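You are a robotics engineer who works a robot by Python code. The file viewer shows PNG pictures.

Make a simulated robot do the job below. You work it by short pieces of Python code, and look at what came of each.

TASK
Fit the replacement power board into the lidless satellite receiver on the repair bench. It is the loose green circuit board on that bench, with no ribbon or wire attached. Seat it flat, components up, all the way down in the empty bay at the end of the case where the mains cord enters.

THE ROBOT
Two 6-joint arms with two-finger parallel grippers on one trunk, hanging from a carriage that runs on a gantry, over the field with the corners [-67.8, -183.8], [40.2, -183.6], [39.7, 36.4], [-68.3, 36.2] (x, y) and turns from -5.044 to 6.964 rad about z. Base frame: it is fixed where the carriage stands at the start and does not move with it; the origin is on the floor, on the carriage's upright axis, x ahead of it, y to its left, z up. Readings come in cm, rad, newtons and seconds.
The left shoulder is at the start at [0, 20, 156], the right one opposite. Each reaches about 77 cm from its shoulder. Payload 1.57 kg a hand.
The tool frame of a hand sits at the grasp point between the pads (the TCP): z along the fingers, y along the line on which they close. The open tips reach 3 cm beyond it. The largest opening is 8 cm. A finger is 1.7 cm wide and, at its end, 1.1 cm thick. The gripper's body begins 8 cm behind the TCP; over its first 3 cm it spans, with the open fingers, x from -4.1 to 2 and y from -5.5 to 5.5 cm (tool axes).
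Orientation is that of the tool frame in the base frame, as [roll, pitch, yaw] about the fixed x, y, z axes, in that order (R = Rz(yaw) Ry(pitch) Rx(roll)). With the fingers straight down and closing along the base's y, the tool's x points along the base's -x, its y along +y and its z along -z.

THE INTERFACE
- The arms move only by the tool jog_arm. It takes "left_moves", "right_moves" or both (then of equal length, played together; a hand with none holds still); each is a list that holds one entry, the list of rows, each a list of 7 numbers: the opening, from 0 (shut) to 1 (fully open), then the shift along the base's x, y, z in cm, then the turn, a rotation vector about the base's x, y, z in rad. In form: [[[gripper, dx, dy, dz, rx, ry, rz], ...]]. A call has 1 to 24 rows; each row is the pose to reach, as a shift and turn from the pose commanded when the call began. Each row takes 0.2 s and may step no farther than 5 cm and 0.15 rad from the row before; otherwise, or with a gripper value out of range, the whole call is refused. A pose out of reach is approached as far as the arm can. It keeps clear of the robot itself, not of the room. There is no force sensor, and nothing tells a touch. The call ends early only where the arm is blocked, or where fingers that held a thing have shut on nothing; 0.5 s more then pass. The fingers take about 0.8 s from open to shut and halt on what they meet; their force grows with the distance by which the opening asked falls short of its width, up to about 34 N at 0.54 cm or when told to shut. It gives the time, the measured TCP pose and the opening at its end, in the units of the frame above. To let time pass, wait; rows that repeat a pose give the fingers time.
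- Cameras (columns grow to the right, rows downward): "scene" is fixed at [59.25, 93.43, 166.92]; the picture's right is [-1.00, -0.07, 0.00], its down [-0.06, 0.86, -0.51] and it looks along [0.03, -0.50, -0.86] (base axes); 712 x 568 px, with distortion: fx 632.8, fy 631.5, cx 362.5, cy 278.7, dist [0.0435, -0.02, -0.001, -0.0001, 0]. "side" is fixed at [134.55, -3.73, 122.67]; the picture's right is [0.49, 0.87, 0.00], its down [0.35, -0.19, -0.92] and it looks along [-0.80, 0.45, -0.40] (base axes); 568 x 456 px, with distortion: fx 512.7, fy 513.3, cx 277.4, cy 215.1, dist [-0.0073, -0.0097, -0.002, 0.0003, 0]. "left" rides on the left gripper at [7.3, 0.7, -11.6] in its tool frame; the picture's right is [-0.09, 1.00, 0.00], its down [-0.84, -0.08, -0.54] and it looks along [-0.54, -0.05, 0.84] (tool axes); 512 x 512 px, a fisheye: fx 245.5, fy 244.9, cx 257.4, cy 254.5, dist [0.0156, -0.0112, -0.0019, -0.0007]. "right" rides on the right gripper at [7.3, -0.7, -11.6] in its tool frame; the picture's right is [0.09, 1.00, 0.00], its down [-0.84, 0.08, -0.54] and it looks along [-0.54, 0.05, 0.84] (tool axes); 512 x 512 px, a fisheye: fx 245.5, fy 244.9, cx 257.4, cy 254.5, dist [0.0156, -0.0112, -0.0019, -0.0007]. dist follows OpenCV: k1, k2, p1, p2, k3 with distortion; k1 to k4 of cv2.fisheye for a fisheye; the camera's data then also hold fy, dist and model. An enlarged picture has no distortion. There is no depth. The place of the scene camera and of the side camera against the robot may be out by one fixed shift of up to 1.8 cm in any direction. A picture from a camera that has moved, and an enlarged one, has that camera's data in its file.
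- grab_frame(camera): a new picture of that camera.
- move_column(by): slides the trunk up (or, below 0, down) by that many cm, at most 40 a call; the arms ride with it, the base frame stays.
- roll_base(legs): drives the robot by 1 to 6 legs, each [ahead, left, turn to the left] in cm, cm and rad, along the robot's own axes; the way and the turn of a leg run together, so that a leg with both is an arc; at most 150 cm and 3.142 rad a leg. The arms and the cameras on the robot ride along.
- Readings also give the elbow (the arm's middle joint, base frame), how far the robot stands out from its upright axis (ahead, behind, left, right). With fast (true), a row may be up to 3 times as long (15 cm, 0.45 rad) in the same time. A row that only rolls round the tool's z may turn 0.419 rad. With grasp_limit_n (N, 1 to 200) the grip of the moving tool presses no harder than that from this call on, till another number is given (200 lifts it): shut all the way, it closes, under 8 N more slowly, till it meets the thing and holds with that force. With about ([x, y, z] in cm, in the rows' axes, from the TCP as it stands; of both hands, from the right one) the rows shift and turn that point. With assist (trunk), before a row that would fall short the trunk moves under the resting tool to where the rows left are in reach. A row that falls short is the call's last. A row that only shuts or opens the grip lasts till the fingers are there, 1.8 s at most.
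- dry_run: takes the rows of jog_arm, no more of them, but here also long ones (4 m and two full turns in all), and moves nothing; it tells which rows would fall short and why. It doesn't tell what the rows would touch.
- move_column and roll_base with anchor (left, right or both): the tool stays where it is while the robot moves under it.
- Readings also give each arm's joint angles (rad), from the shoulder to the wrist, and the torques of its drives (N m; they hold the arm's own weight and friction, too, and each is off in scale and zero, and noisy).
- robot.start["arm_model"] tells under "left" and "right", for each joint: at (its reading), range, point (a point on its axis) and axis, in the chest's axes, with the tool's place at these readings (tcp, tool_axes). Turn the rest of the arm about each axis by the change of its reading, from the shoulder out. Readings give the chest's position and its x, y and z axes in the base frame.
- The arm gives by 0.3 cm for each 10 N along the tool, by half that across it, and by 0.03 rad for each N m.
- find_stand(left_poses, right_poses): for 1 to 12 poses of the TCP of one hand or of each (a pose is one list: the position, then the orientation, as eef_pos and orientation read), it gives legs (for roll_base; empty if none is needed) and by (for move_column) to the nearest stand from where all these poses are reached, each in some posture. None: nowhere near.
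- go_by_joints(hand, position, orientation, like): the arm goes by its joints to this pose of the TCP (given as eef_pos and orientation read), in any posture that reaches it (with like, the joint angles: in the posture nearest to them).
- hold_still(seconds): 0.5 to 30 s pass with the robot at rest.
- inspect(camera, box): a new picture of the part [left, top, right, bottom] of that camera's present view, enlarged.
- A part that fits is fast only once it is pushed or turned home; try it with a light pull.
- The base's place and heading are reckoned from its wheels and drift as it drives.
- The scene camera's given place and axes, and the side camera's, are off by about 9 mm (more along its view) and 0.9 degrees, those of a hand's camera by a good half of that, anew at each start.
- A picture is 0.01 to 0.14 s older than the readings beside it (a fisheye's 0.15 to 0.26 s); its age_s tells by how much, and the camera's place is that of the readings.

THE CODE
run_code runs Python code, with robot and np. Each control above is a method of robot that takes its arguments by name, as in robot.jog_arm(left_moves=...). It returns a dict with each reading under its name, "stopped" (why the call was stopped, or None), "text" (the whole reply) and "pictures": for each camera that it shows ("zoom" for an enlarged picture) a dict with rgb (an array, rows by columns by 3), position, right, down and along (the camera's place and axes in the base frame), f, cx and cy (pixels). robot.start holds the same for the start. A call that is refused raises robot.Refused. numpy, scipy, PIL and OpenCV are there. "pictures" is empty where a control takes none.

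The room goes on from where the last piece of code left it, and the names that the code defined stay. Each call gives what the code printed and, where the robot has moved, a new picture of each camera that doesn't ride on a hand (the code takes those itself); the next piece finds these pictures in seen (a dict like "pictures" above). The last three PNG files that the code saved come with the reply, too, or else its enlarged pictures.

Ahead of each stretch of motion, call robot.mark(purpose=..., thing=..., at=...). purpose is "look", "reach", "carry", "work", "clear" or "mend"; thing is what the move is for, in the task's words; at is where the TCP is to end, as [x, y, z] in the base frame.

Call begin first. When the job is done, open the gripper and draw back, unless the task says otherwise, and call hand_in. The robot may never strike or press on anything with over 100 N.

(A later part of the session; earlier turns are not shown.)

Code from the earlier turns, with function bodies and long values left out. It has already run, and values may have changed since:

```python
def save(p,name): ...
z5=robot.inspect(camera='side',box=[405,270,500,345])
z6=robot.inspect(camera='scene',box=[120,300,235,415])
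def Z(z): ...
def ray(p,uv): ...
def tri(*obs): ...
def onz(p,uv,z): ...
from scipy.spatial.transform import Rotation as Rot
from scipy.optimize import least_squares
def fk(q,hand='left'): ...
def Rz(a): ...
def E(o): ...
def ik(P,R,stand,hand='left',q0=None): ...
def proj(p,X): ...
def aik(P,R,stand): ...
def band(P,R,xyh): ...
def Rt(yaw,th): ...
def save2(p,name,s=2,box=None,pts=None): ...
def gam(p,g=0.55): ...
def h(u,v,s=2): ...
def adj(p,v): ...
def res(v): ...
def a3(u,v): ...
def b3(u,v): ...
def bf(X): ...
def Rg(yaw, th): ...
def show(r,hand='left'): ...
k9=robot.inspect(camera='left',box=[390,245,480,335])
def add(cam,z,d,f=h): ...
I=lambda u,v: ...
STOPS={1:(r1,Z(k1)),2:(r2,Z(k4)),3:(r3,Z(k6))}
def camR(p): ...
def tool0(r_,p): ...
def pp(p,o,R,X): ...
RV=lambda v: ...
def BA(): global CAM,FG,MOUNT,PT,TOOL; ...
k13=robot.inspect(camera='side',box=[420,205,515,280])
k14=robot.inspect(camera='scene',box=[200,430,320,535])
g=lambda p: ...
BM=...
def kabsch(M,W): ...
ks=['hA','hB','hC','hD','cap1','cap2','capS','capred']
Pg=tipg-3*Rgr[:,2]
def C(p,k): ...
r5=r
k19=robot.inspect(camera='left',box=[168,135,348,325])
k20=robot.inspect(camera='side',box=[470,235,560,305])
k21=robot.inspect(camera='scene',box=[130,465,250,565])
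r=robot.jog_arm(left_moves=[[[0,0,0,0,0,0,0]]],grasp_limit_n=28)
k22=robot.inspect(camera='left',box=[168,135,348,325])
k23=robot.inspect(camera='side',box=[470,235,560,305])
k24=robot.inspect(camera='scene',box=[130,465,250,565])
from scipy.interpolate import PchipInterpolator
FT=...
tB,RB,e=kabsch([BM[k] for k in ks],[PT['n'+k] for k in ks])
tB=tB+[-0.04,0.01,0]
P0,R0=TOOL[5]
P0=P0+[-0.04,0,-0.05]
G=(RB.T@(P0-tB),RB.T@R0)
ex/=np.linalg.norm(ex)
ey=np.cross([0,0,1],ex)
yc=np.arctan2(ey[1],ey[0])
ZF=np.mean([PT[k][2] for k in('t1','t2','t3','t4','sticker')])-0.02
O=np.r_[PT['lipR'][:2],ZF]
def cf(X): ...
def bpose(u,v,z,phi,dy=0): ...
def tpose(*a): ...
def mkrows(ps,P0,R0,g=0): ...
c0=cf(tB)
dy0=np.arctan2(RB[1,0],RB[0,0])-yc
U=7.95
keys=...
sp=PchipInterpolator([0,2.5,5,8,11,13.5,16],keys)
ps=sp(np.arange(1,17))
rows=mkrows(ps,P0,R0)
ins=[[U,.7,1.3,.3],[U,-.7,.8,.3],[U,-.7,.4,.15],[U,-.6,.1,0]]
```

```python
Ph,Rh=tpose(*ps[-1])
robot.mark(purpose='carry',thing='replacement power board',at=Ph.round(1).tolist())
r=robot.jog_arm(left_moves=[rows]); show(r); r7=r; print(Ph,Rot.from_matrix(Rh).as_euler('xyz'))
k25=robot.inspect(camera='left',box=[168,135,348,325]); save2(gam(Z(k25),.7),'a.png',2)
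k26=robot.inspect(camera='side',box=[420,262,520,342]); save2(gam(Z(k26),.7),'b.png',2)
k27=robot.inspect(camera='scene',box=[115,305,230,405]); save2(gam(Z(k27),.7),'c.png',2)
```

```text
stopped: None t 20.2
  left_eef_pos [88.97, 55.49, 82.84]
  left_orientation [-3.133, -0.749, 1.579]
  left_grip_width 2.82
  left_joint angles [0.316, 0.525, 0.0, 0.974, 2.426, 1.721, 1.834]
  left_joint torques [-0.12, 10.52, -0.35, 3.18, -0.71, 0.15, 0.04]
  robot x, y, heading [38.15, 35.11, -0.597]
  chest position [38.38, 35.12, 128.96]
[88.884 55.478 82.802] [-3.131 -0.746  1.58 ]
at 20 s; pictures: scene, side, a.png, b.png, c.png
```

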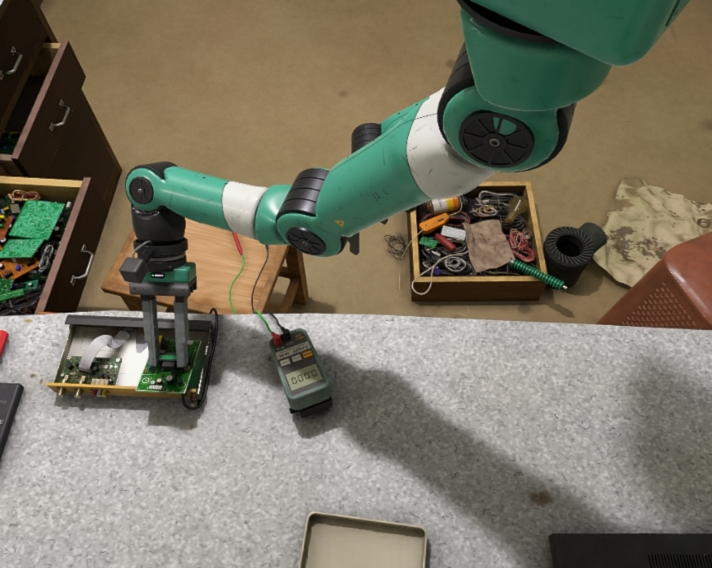

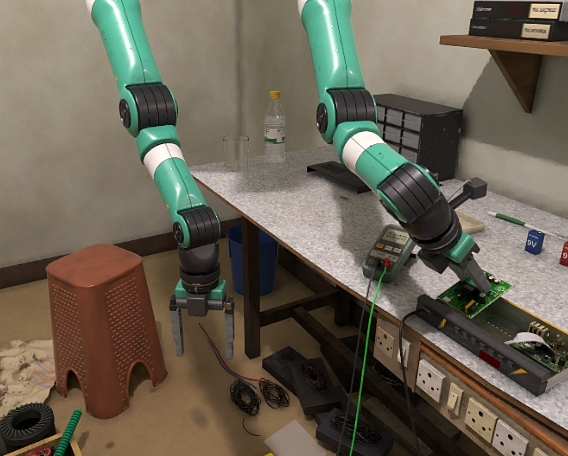

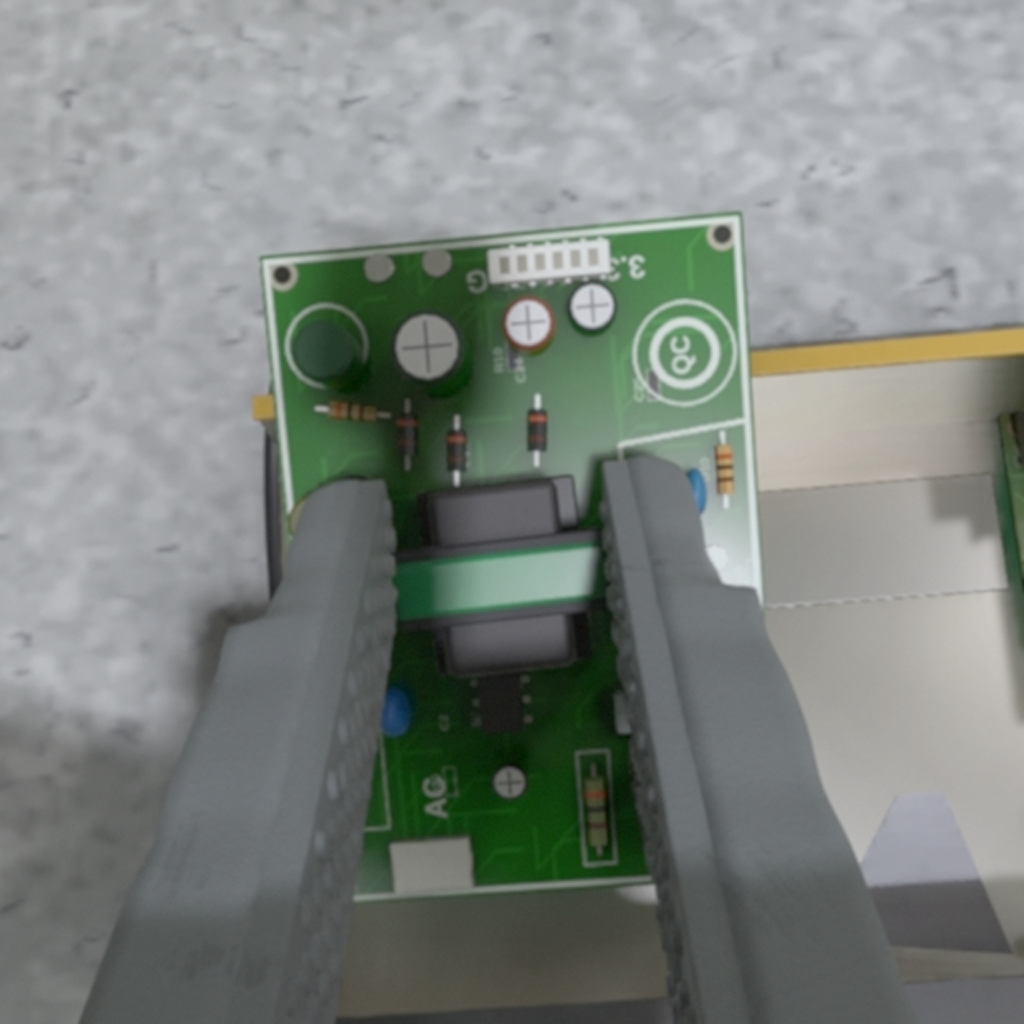

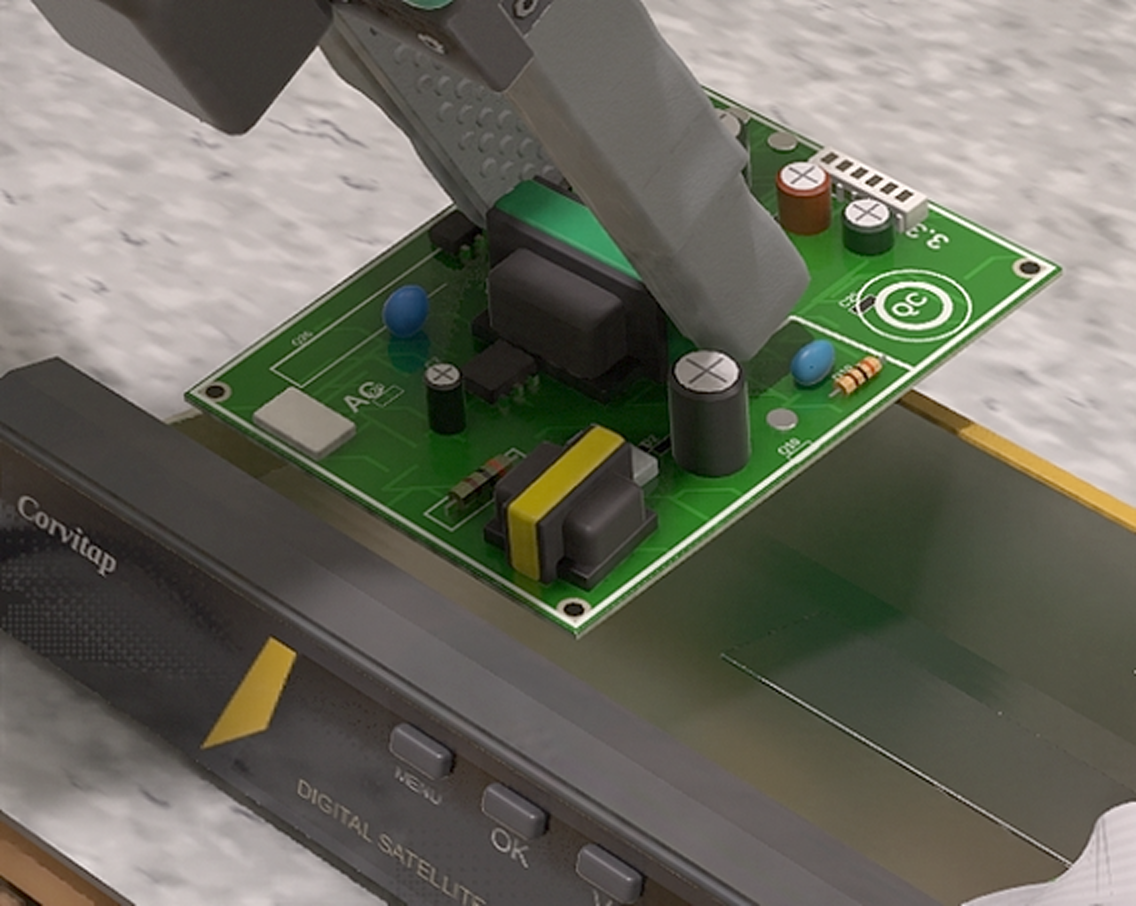

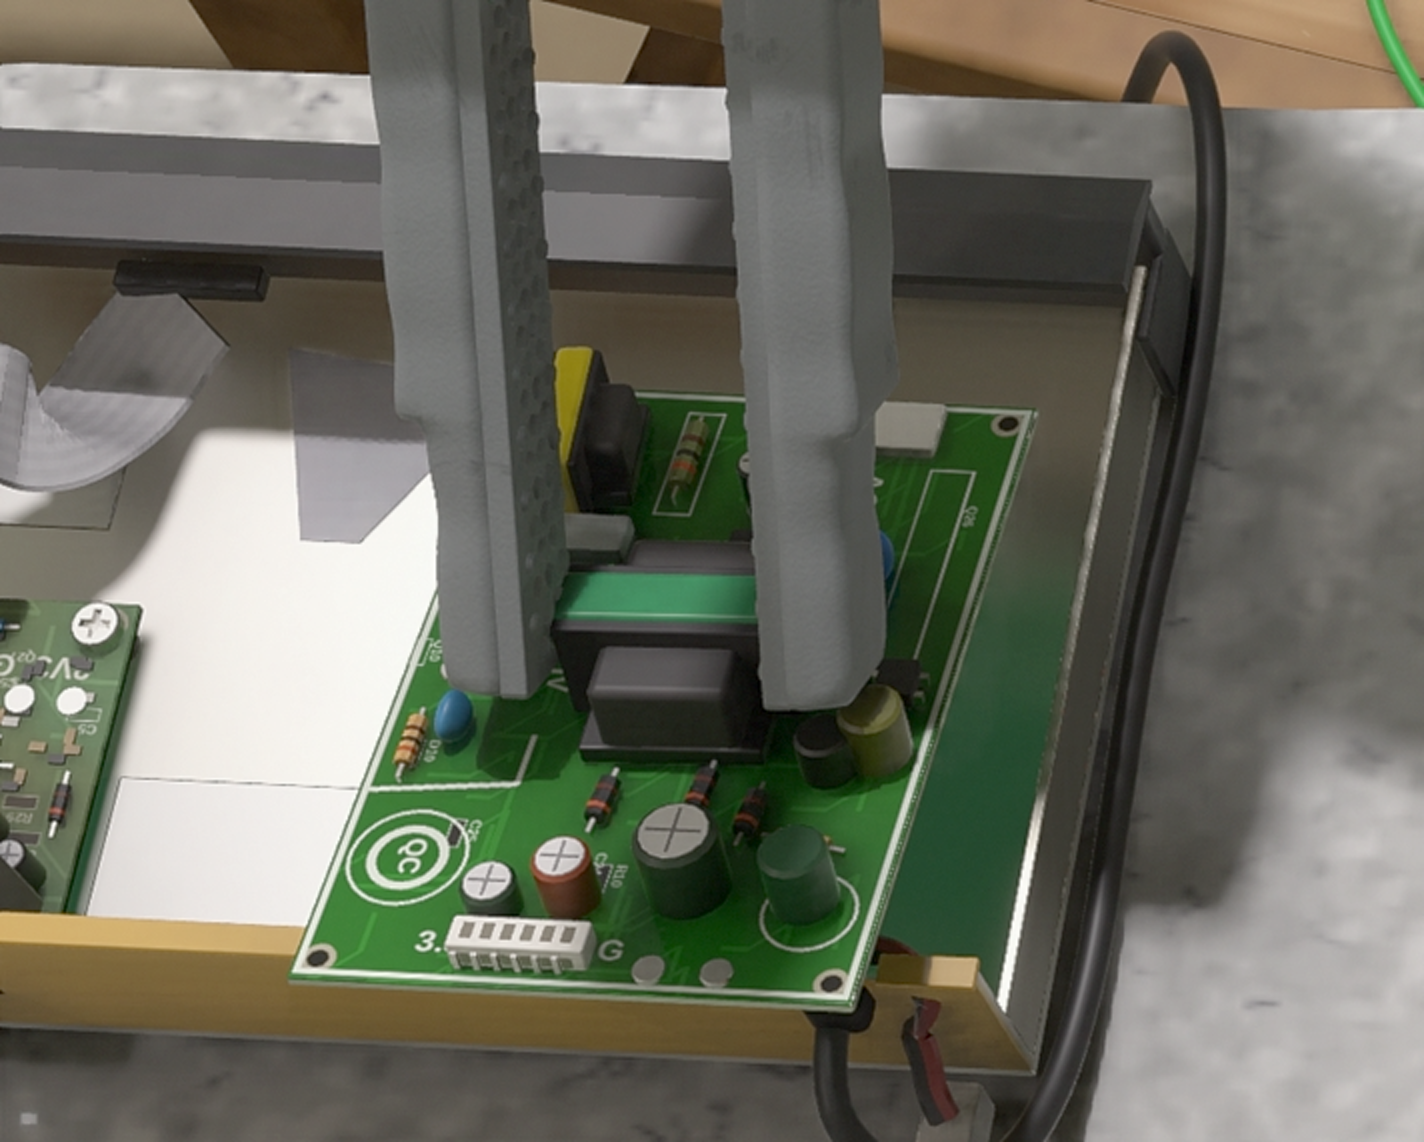

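```python
def fitboard(obs,x0):
    def pose(v):
        t,R=bpose(*v[:5]); return t,R@Rot.from_euler('x',v[5]).as_matrix()
    def f(v):
        t,R=pose(v); return np.concatenate([proj(C(Z(z),c),t+R@BM[n])-h(*uv) for c,z,d in obs for n,uv in d.items()])
    s=least_squares(f,x0); print('board u,v,z,phi,yaw,roll',s.x,'max res',np.abs(s.fun).max().round(2)); return pose(s.x),s.x
(tN,RN),xN=fitboard([('scene',k27,dict(hB=(1008,424),hC=(831,983),hD=(318,958),cap2=(676,829),capred=(560,856))),('side',k26,dict(hA=(574,609),hB=(215,391),hD=(1029,268),cap1=(706,371),capS=(443,374),capred=(804,176)))],[U,1.6,2.6,.3,0,0])
for n in('lipR','rin','t1','screw2'): print(n,proj(C(Z(k27),'scene'),PT[n])*2+.5, cf(PT[n]))
print('lip side',proj(C(Z(k26),'side'),PT['lipR'])*2+.5)
# front PCB lower corner, wire, side wall
print('pcb corner',(lambda t:(cf(t[0]),t[1]))(tri((C(Z(z6),'scene'),h(753,308)),(C(Z(k9),3),h(388,905)))))
print('wire',(lambda t:(cf(t[0]),t[1]))(tri((C(Z(z6),'scene'),h(778,864)),(C(Z(z5),'side'),(100+912/3,30+220/3)))))
print('front wall foot',cf(onz(C(Z(k27),'scene'),h(1120,306),ZF)),cf(onz(C(Z(k27),'scene'),h(900,298),ZF)),'pcb foot',cf(onz(C(Z(k27),'scene'),h(640,292),ZF)))
print('side wall top',(lambda t:(cf(t[0]),t[1]))(tri((C(Z(z6),'scene'),h(914,925)),(C(Z(z5),'side'),(100+785/3,30+237/3)))))
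print('rear floor corner',cf(onz(C(Z(z5),'side'),(100+766/3,30+378/3),ZF)))
P7,R7=tool0(r7,Z(k25)); CAM[7]=(P7+R7@MOUNT[0],R7@MOUNT[1])
print('hand: rin',proj(C(Z(k25),7),PT['rin'])*2+.5,'t1',proj(C(Z(k25),7),PT['t1'])*2+.5,'t2',proj(C(Z(k25),7),PT['t2'])*2+.5)
print('hand: front foot',cf(onz(C(Z(k25),7),h(400,1015),ZF)),'rear foot',cf(onz(C(Z(k25),7),h(900,480),ZF)))
k28=robot.inspect(camera='left',box=[210,265,310,355]); save2(gam(Z(k28),.6),'a.png',2)
```

```text
board u,v,z,phi,yaw,roll [ 7.979  1.59   2.578  0.299 -0.002  0.   ] max res 1.65
lipR [1124.132  284.753] [0.   0.   3.13]
rin [976.954 960.082] [0.24 9.5  3.19]
t1 [300.772 539.774] [11.34  2.88  0.01]
screw2 [ 93.543 623.941] [13.53  4.52  0.73]
lip side [ 57.137 357.985]
pcb corner (array([ 4.99, -0.9 ,  0.33]), [0.0, 0.0])
wire (array([2.09, 9.09, 2.75]), [0.03, 0.03])
front wall foot [ 0.89 -1.14  0.  ] [ 3.93 -1.1   0.  ] pcb foot [ 7.52 -1.01  0.  ]
side wall top (array([0.34, 9.54, 1.54]), [0.05, 0.05])
rear floor corner [0.44 9.58 0.  ]
hand: rin [245.428 415.371] t1 [936.428 787.658] t2 [889.077 790.752]
hand: front foot [ 1.78 -0.34  0.  ] rear foot [11.43  8.48  0.  ]
at 20 s; pictures: a.png
```

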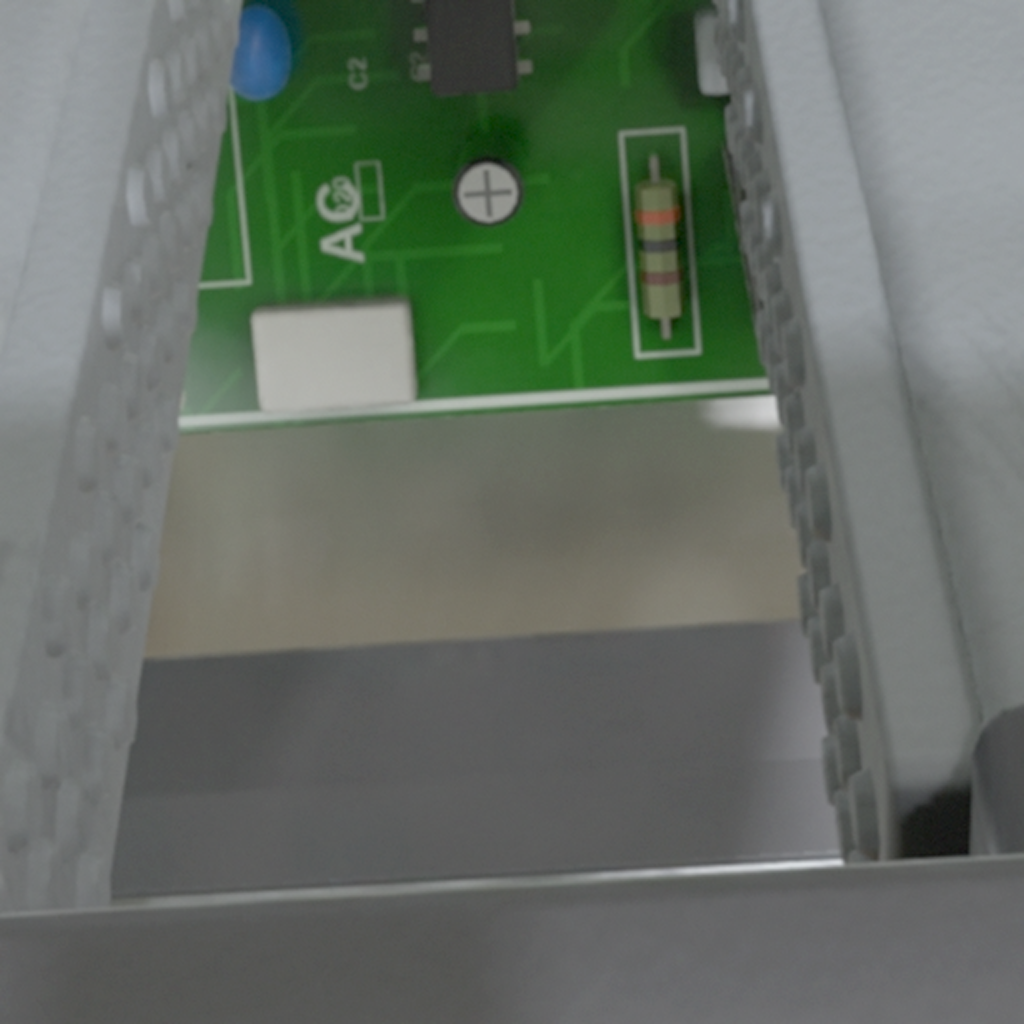

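```python
P0,R0=tN+RN@G[0],RN@G[1]
keys=np.array([xN[:5],[U,.85,1.5,.3,0],[U,.3,1.05,.3,0],[U,-.25,.75,.3,0],[U,-.52,.47,.285,0],[U,-.55,.38,.2,0],[U,-.57,.34,.08,0],[U,-.57,.27,0.005,0],[U,-.57,.1,0,0]])
sp=PchipInterpolator([0,2.5,4,5.5,7.5,10,13,15.5,17],keys); ps=sp(np.arange(1,18)); rows=mkrows(ps,P0,R0)
for a in ps: print(a[:4],'rear end',(a[1]+9.78*np.cos(a[3])).round(2),(a[2]+9.78*np.sin(a[3])).round(2))
dr=robot.dry_run(left_moves=[rows])['text']; print(dr); assert 'every row is in reach' in dr
Ps,Rs=tpose(*ps[-1])
robot.mark(purpose='carry',thing='replacement power board',at=Ps.round(1).tolist())
r=robot.jog_arm(left_moves=[rows]); show(r); r8=r; print(Ps,Rot.from_matrix(Rs).as_euler('xyz'))
k29=robot.inspect(camera='left',box=[168,135,348,325]); save2(gam(Z(k29),.7),'a.png',2)
k30=robot.inspect(camera='side',box=[420,262,520,342]); save2(gam(Z(k30),.7),'b.png',2)
k31=robot.inspect(camera='scene',box=[115,305,230,405]); save2(gam(Z(k31),.7),'c.png',2)
```

```text
[7.962 1.318 2.098 0.3  ] rear end 10.66 4.98
[7.952 1.013 1.683 0.3  ] rear end 10.36 4.57
[7.95  0.675 1.333 0.3  ] rear end 10.02 4.22
[7.95 0.3  1.05 0.3 ] rear end 9.64 3.94
[ 7.95  -0.103  0.838  0.3  ] rear end 9.24 3.73
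[ 7.95  -0.347  0.665  0.299] rear end 9.0 3.54
[ 7.95  -0.49   0.515  0.291] rear end 8.88 3.32
[ 7.95  -0.53   0.443  0.275] rear end 8.88 3.1
[ 7.95  -0.542  0.405  0.24 ] rear end 8.96 2.73
[ 7.95 -0.55  0.38  0.2 ] rear end 9.04 2.32
[ 7.95  -0.559  0.365  0.16 ] rear end 9.1 1.92
[ 7.95  -0.567  0.354  0.118] rear end 9.15 1.51
[ 7.95 -0.57  0.34  0.08] rear end 9.18 1.12
[ 7.95  -0.57   0.32   0.043] rear end 9.2 0.74
[ 7.95  -0.57   0.291  0.012] rear end 9.21 0.41
[ 7.95  -0.57   0.232  0.002] rear end 9.21 0.26
[ 7.95 -0.57  0.1   0.  ] rear end 9.21 0.1
every row is in reach
stopped: None t 23.9
  left_eef_pos [88.92, 54.6, 79.44]
  left_orientation [-3.137, -0.452, 1.582]
  left_grip_width 2.82
  left_joint angles [0.426, 0.471, 0.0, 1.075, 2.698, 1.634, 1.747]
  left_joint torques [0.6, 9.38, -0.27, 3.9, -0.44, -0.03, -0.04]
  robot x, y, heading [38.15, 35.11, -0.597]
  chest position [38.38, 35.12, 128.96]
[88.899 54.591 79.201] [-3.133 -0.446  1.581]
at 24 s; pictures: scene, side, a.png, b.png, c.png
```

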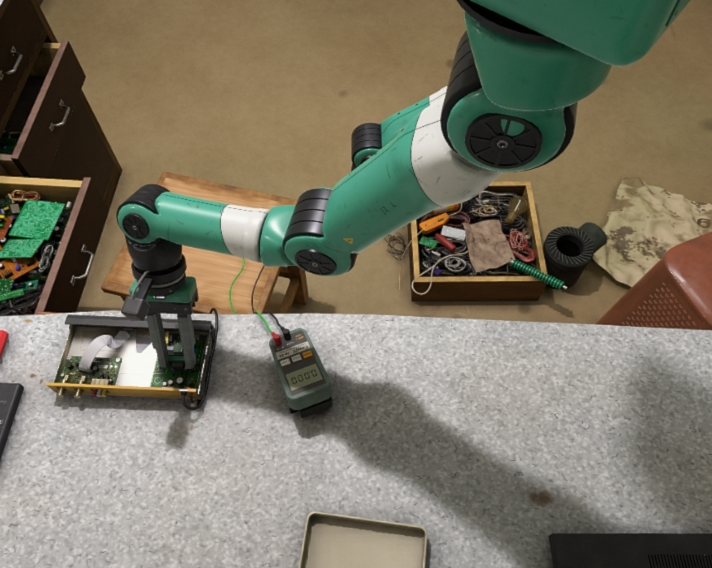

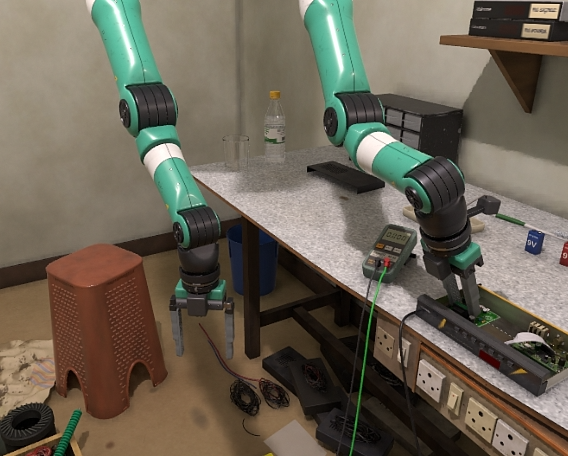

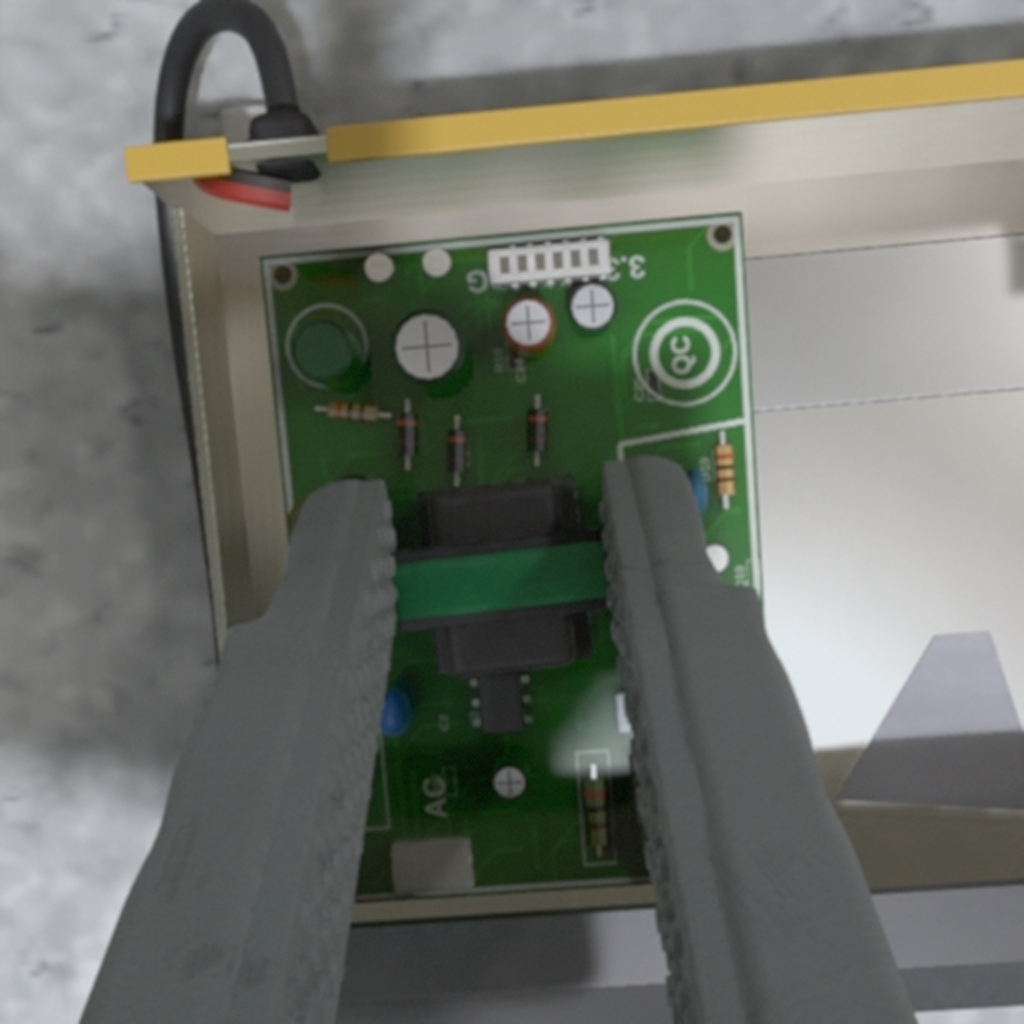

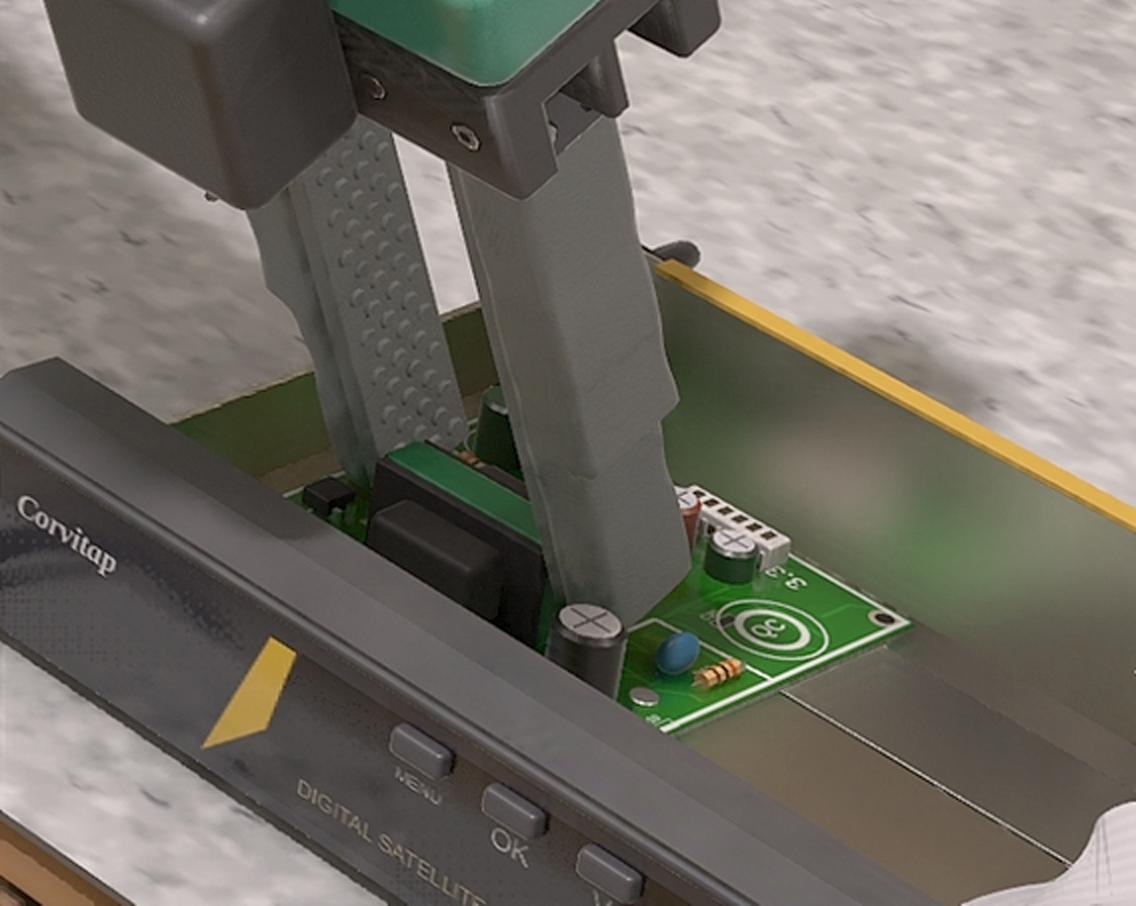

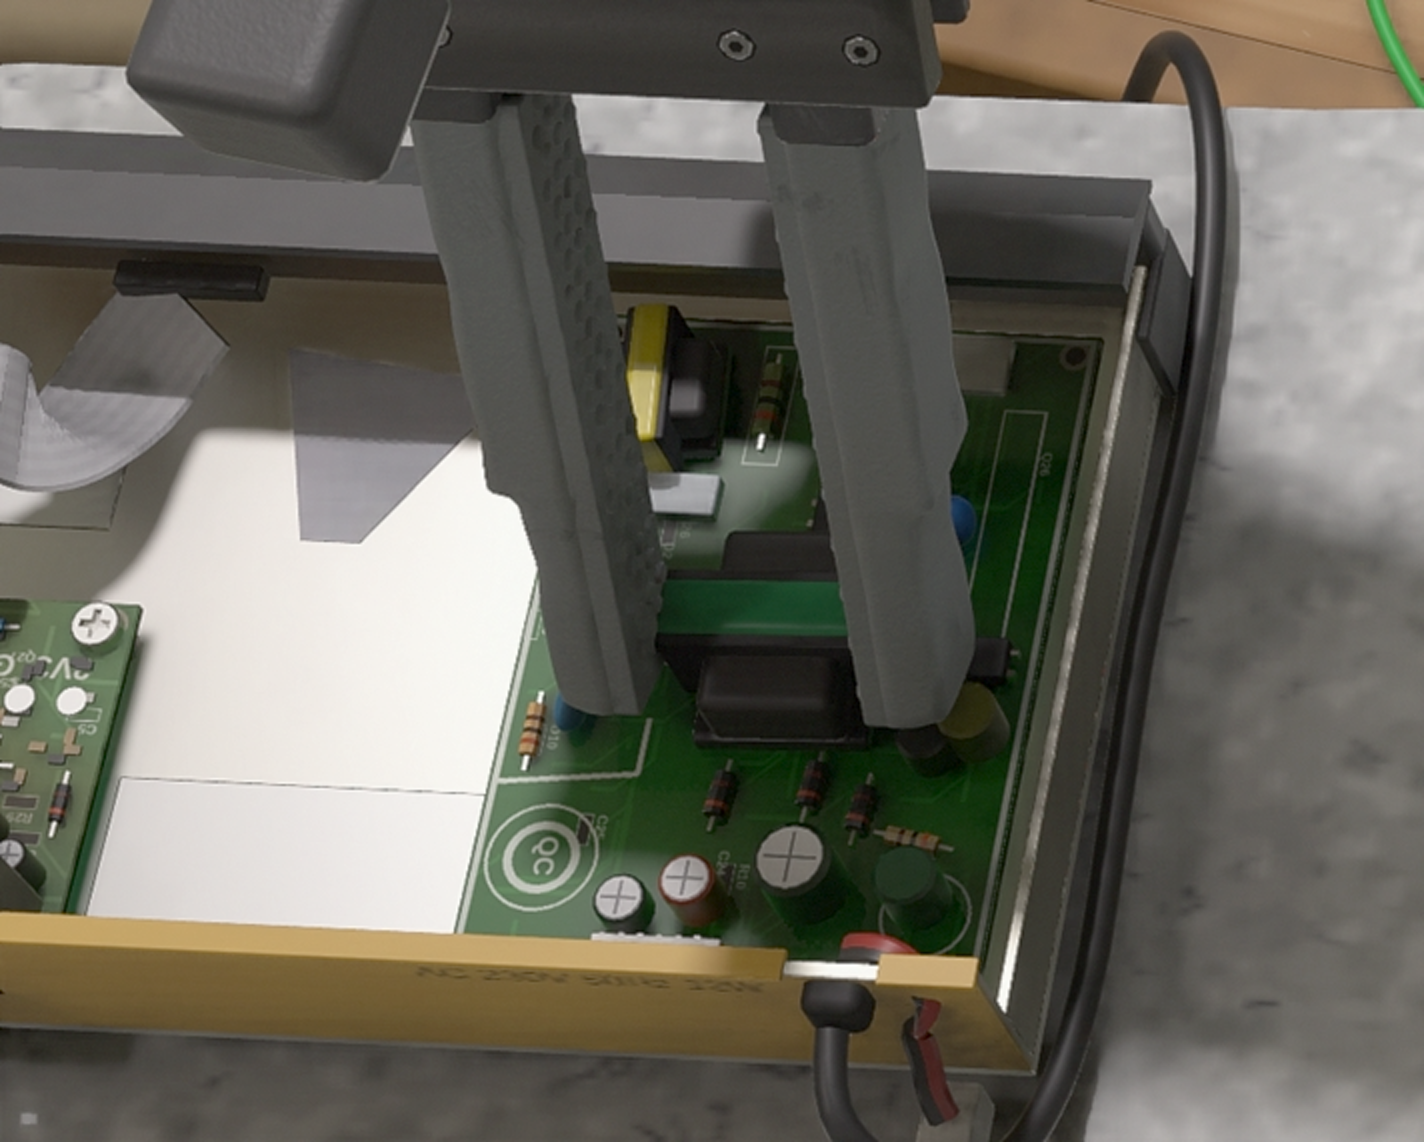

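```python
(tN,RN),xN=fitboard([('scene',k31,dict(hB=(1074,356),cap2=(790,856),capred=(686,877))),('side',k30,dict(hD=(882,619),cap1=(589,620)))],[U,-.57,.15,0,0,0])
P8,R8=tool0(r8,Z(k29)); print(P8,Ps)
k32=robot.inspect(camera='side',box=[470,305,510,337]); save2(gam(Z(k32),.7),'a.png',2)
```

```text
board u,v,z,phi,yaw,roll [ 8.029 -0.61   0.131  0.002  0.002 -0.008] max res 0.33
[88.891 54.588 79.282] [88.899 54.591 79.201]
at 24 s; pictures: a.png
```

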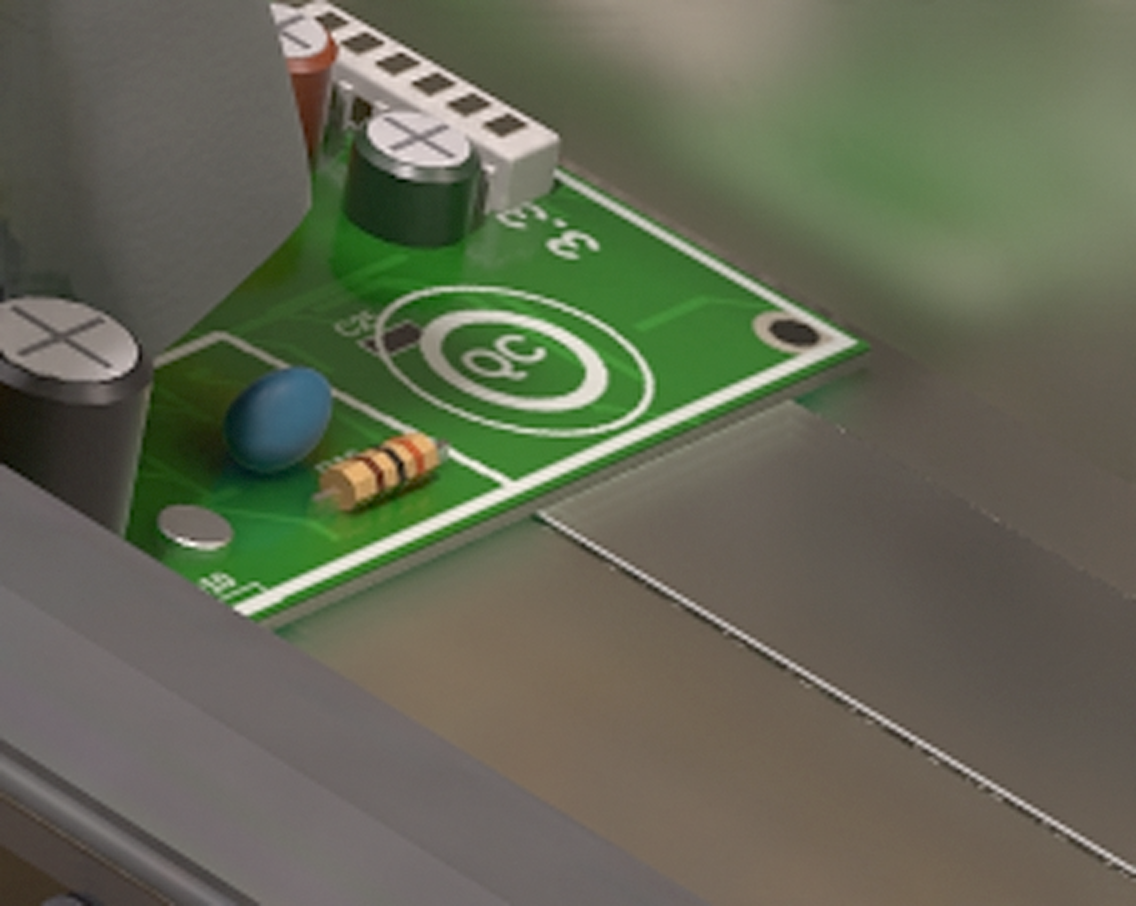

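```python
robot.mark(purpose='work',thing='replacement power board',at=(Ps-[0,0,.3]).round(1).tolist())
r=robot.jog_arm(left_moves=[[[0,0,0,-.15,0,0,0],[0,0,0,-.3,0,0,0]]]); show(r); r9=r
k33=robot.inspect(camera='left',box=[168,135,348,325]); save2(gam(Z(k33),.7),'a.png',2)
k34=robot.inspect(camera='side',box=[470,305,510,337]); save2(gam(Z(k34),.7),'b.png',2)
k35=robot.inspect(camera='scene',box=[115,305,230,405]); save2(gam(Z(k35),.7),'c.png',2)
```

```text
stopped: None t 24.7
  left_eef_pos [88.95, 54.52, 79.35]
  left_orientation [-3.132, -0.449, 1.581]
  left_grip_width 2.82
  left_joint angles [0.426, 0.475, 0.0, 1.066, 2.7, 1.63, 1.747]
  left_joint torques [-0.01, 8.85, -0.26, 2.52, -0.04, -0.56, 0.1]
  robot x, y, heading [38.14, 35.11, -0.597]
  chest position [38.38, 35.13, 128.97]
at 25 s; pictures: scene, side, a.png, b.png, c.png
```

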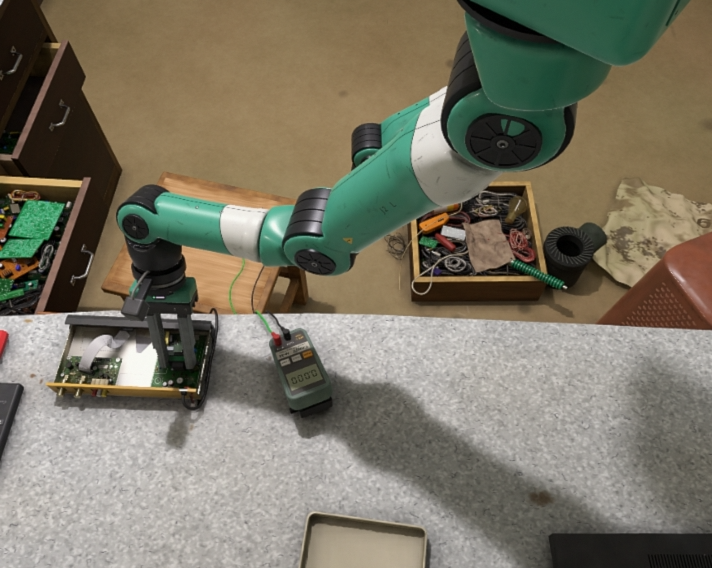

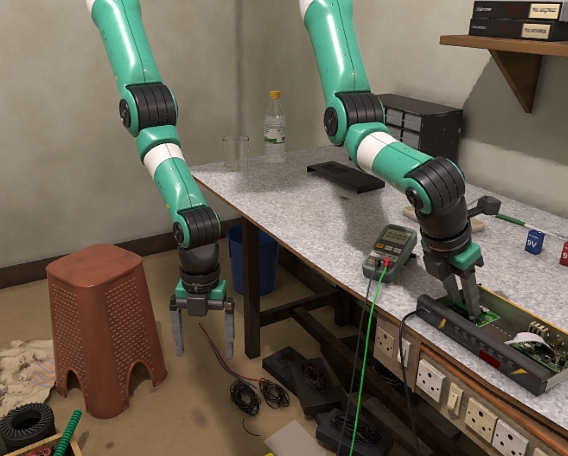

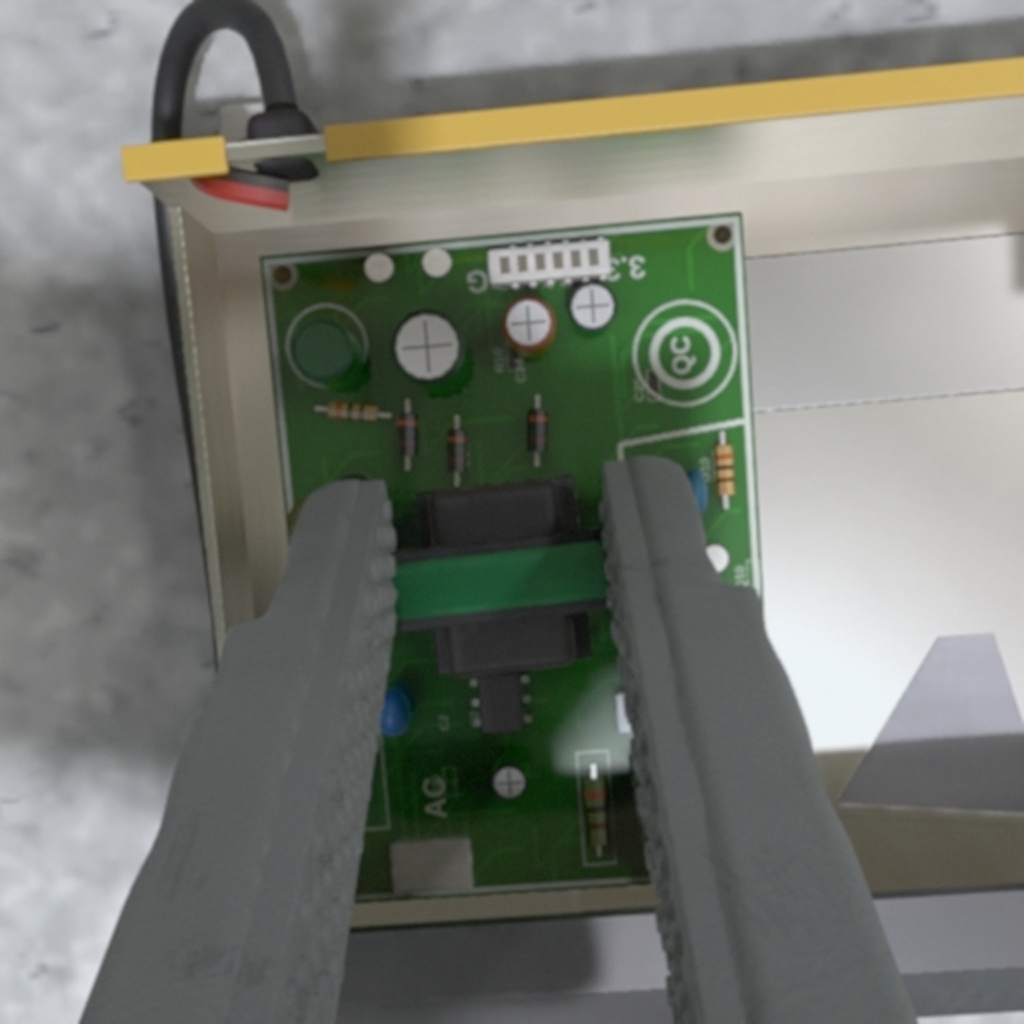

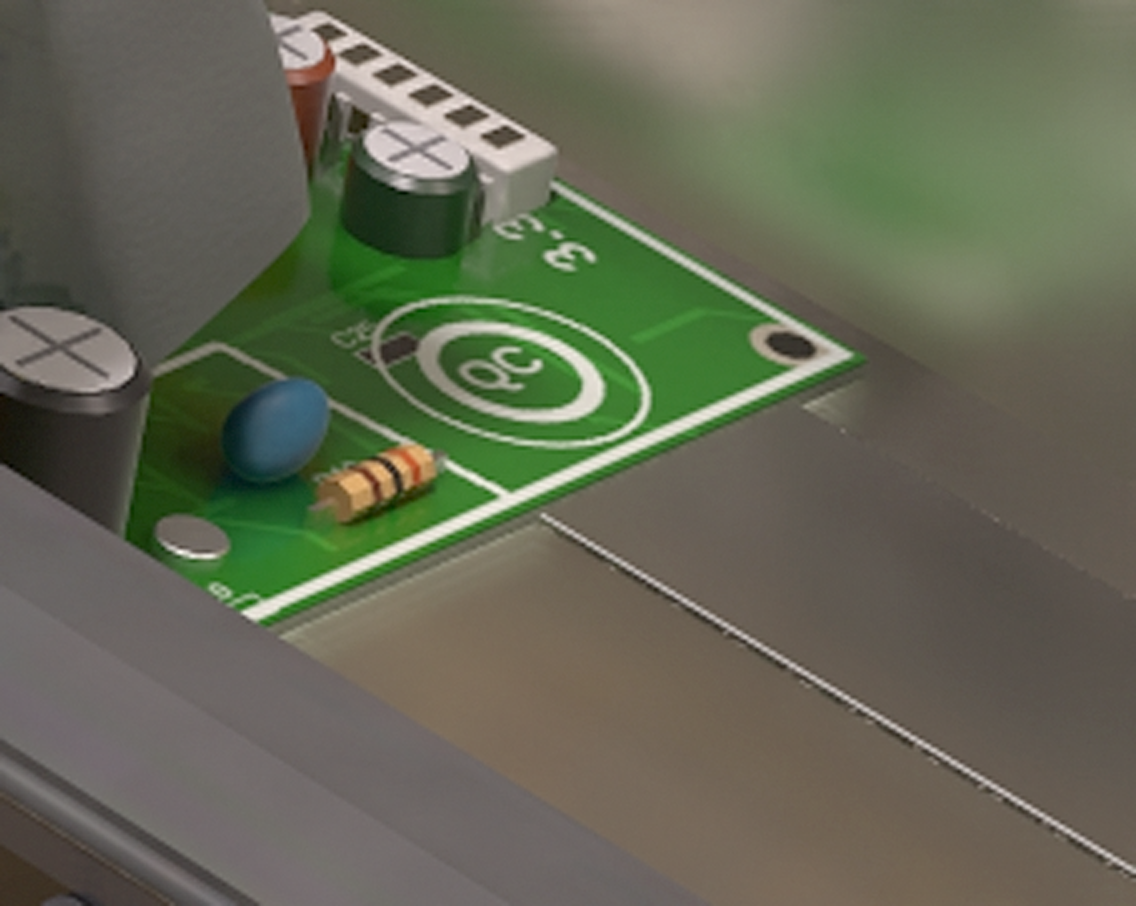

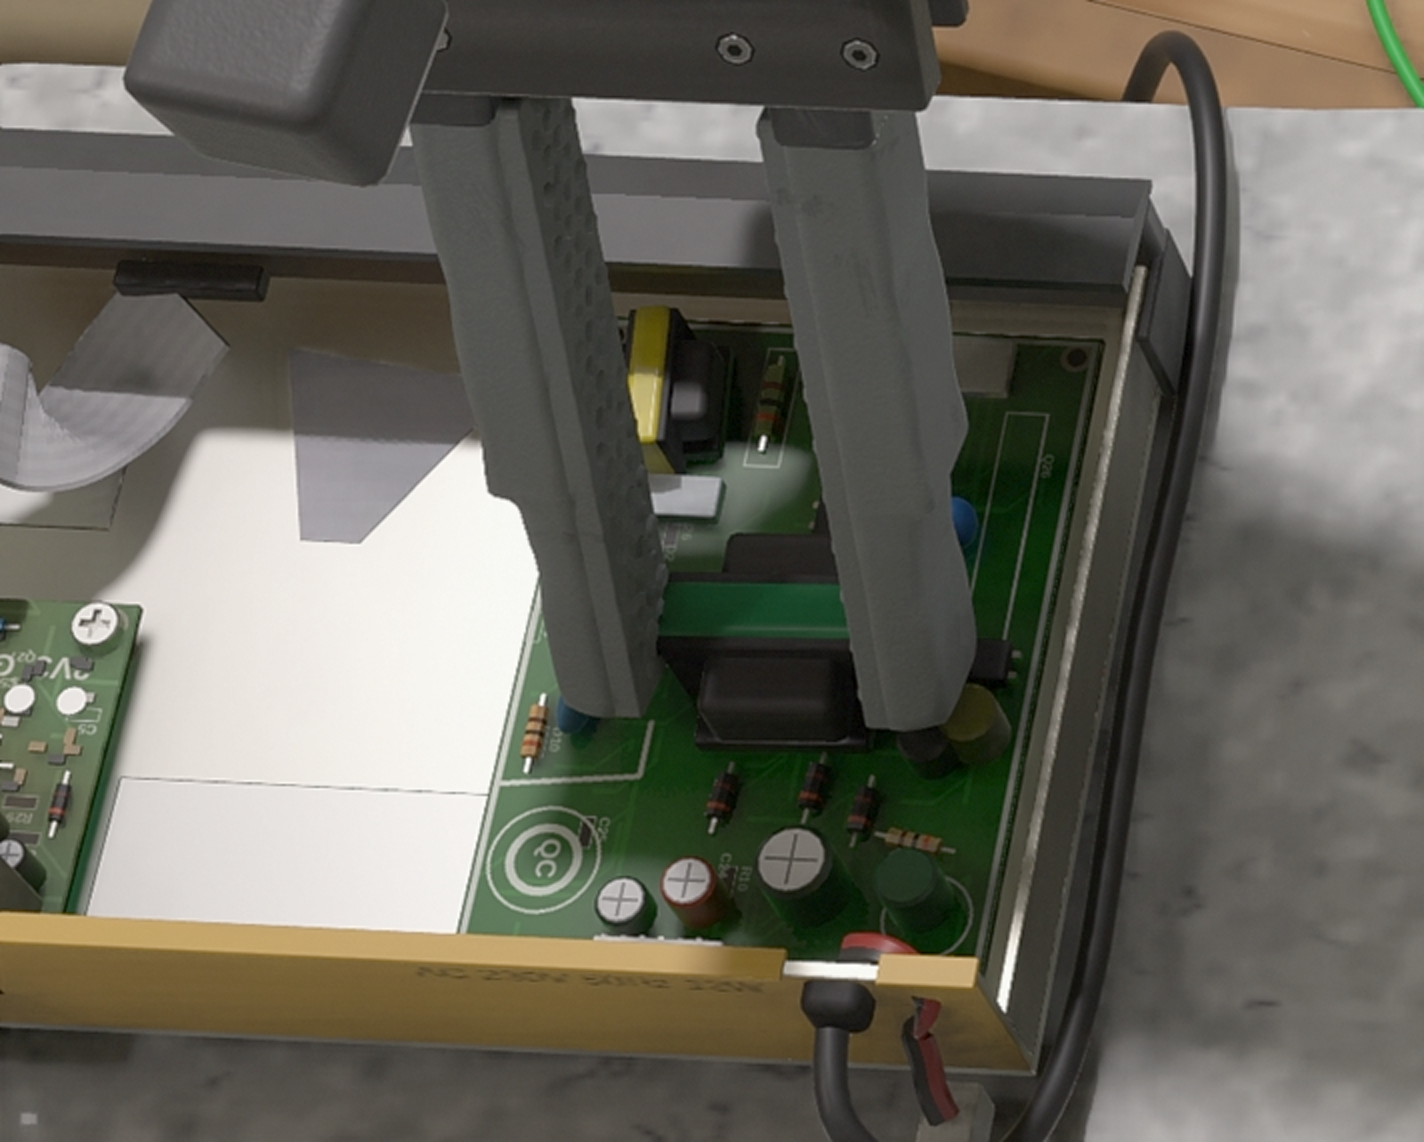

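```python
tz=Rs[:,2]; up=np.array([0,0,.25])
way=[up]*4+[up-tz*d_ for d_ in (.5,1.5,3,5,7.3,9.3,10.6,11)]
rows=[[0.49 if i<7 else 1.0,*map(float,w),0,0,0] for i,w in enumerate(way)]
dr=robot.dry_run(left_moves=[rows])['text']; print(dr); assert 'every row is in reach' in dr
robot.mark(purpose='clear',thing='replacement power board',at=(Ps-11*tz).round(1).tolist())
r=robot.jog_arm(left_moves=[rows]); show(r)
k36=robot.inspect(camera='left',box=[178,110,338,270]); save2(gam(Z(k36),.7),'a.png',2)
k37=robot.inspect(camera='side',box=[420,262,520,342]); save2(gam(Z(k37),.7),'b.png',2)
k38=robot.inspect(camera='scene',box=[115,305,230,405]); save2(gam(Z(k38),.7),'c.png',2)
```

```text
every row is in reach
stopped: None t 27.6
  left_eef_pos [89.38, 49.96, 89.11]
  left_orientation [-3.136, -0.451, 1.582]
  left_grip_width 8.02
  left_joint angles [0.316, 0.532, 0.0, 1.382, 2.665, 2.011, 1.679]
  left_joint torques [0.41, 10.63, -0.27, 3.29, -0.44, 0.05, -0.01]
  robot x, y, heading [38.15, 35.11, -0.597]
  chest position [38.38, 35.12, 128.96]
at 28 s; pictures: scene, side, a.png, b.png, c.png
```

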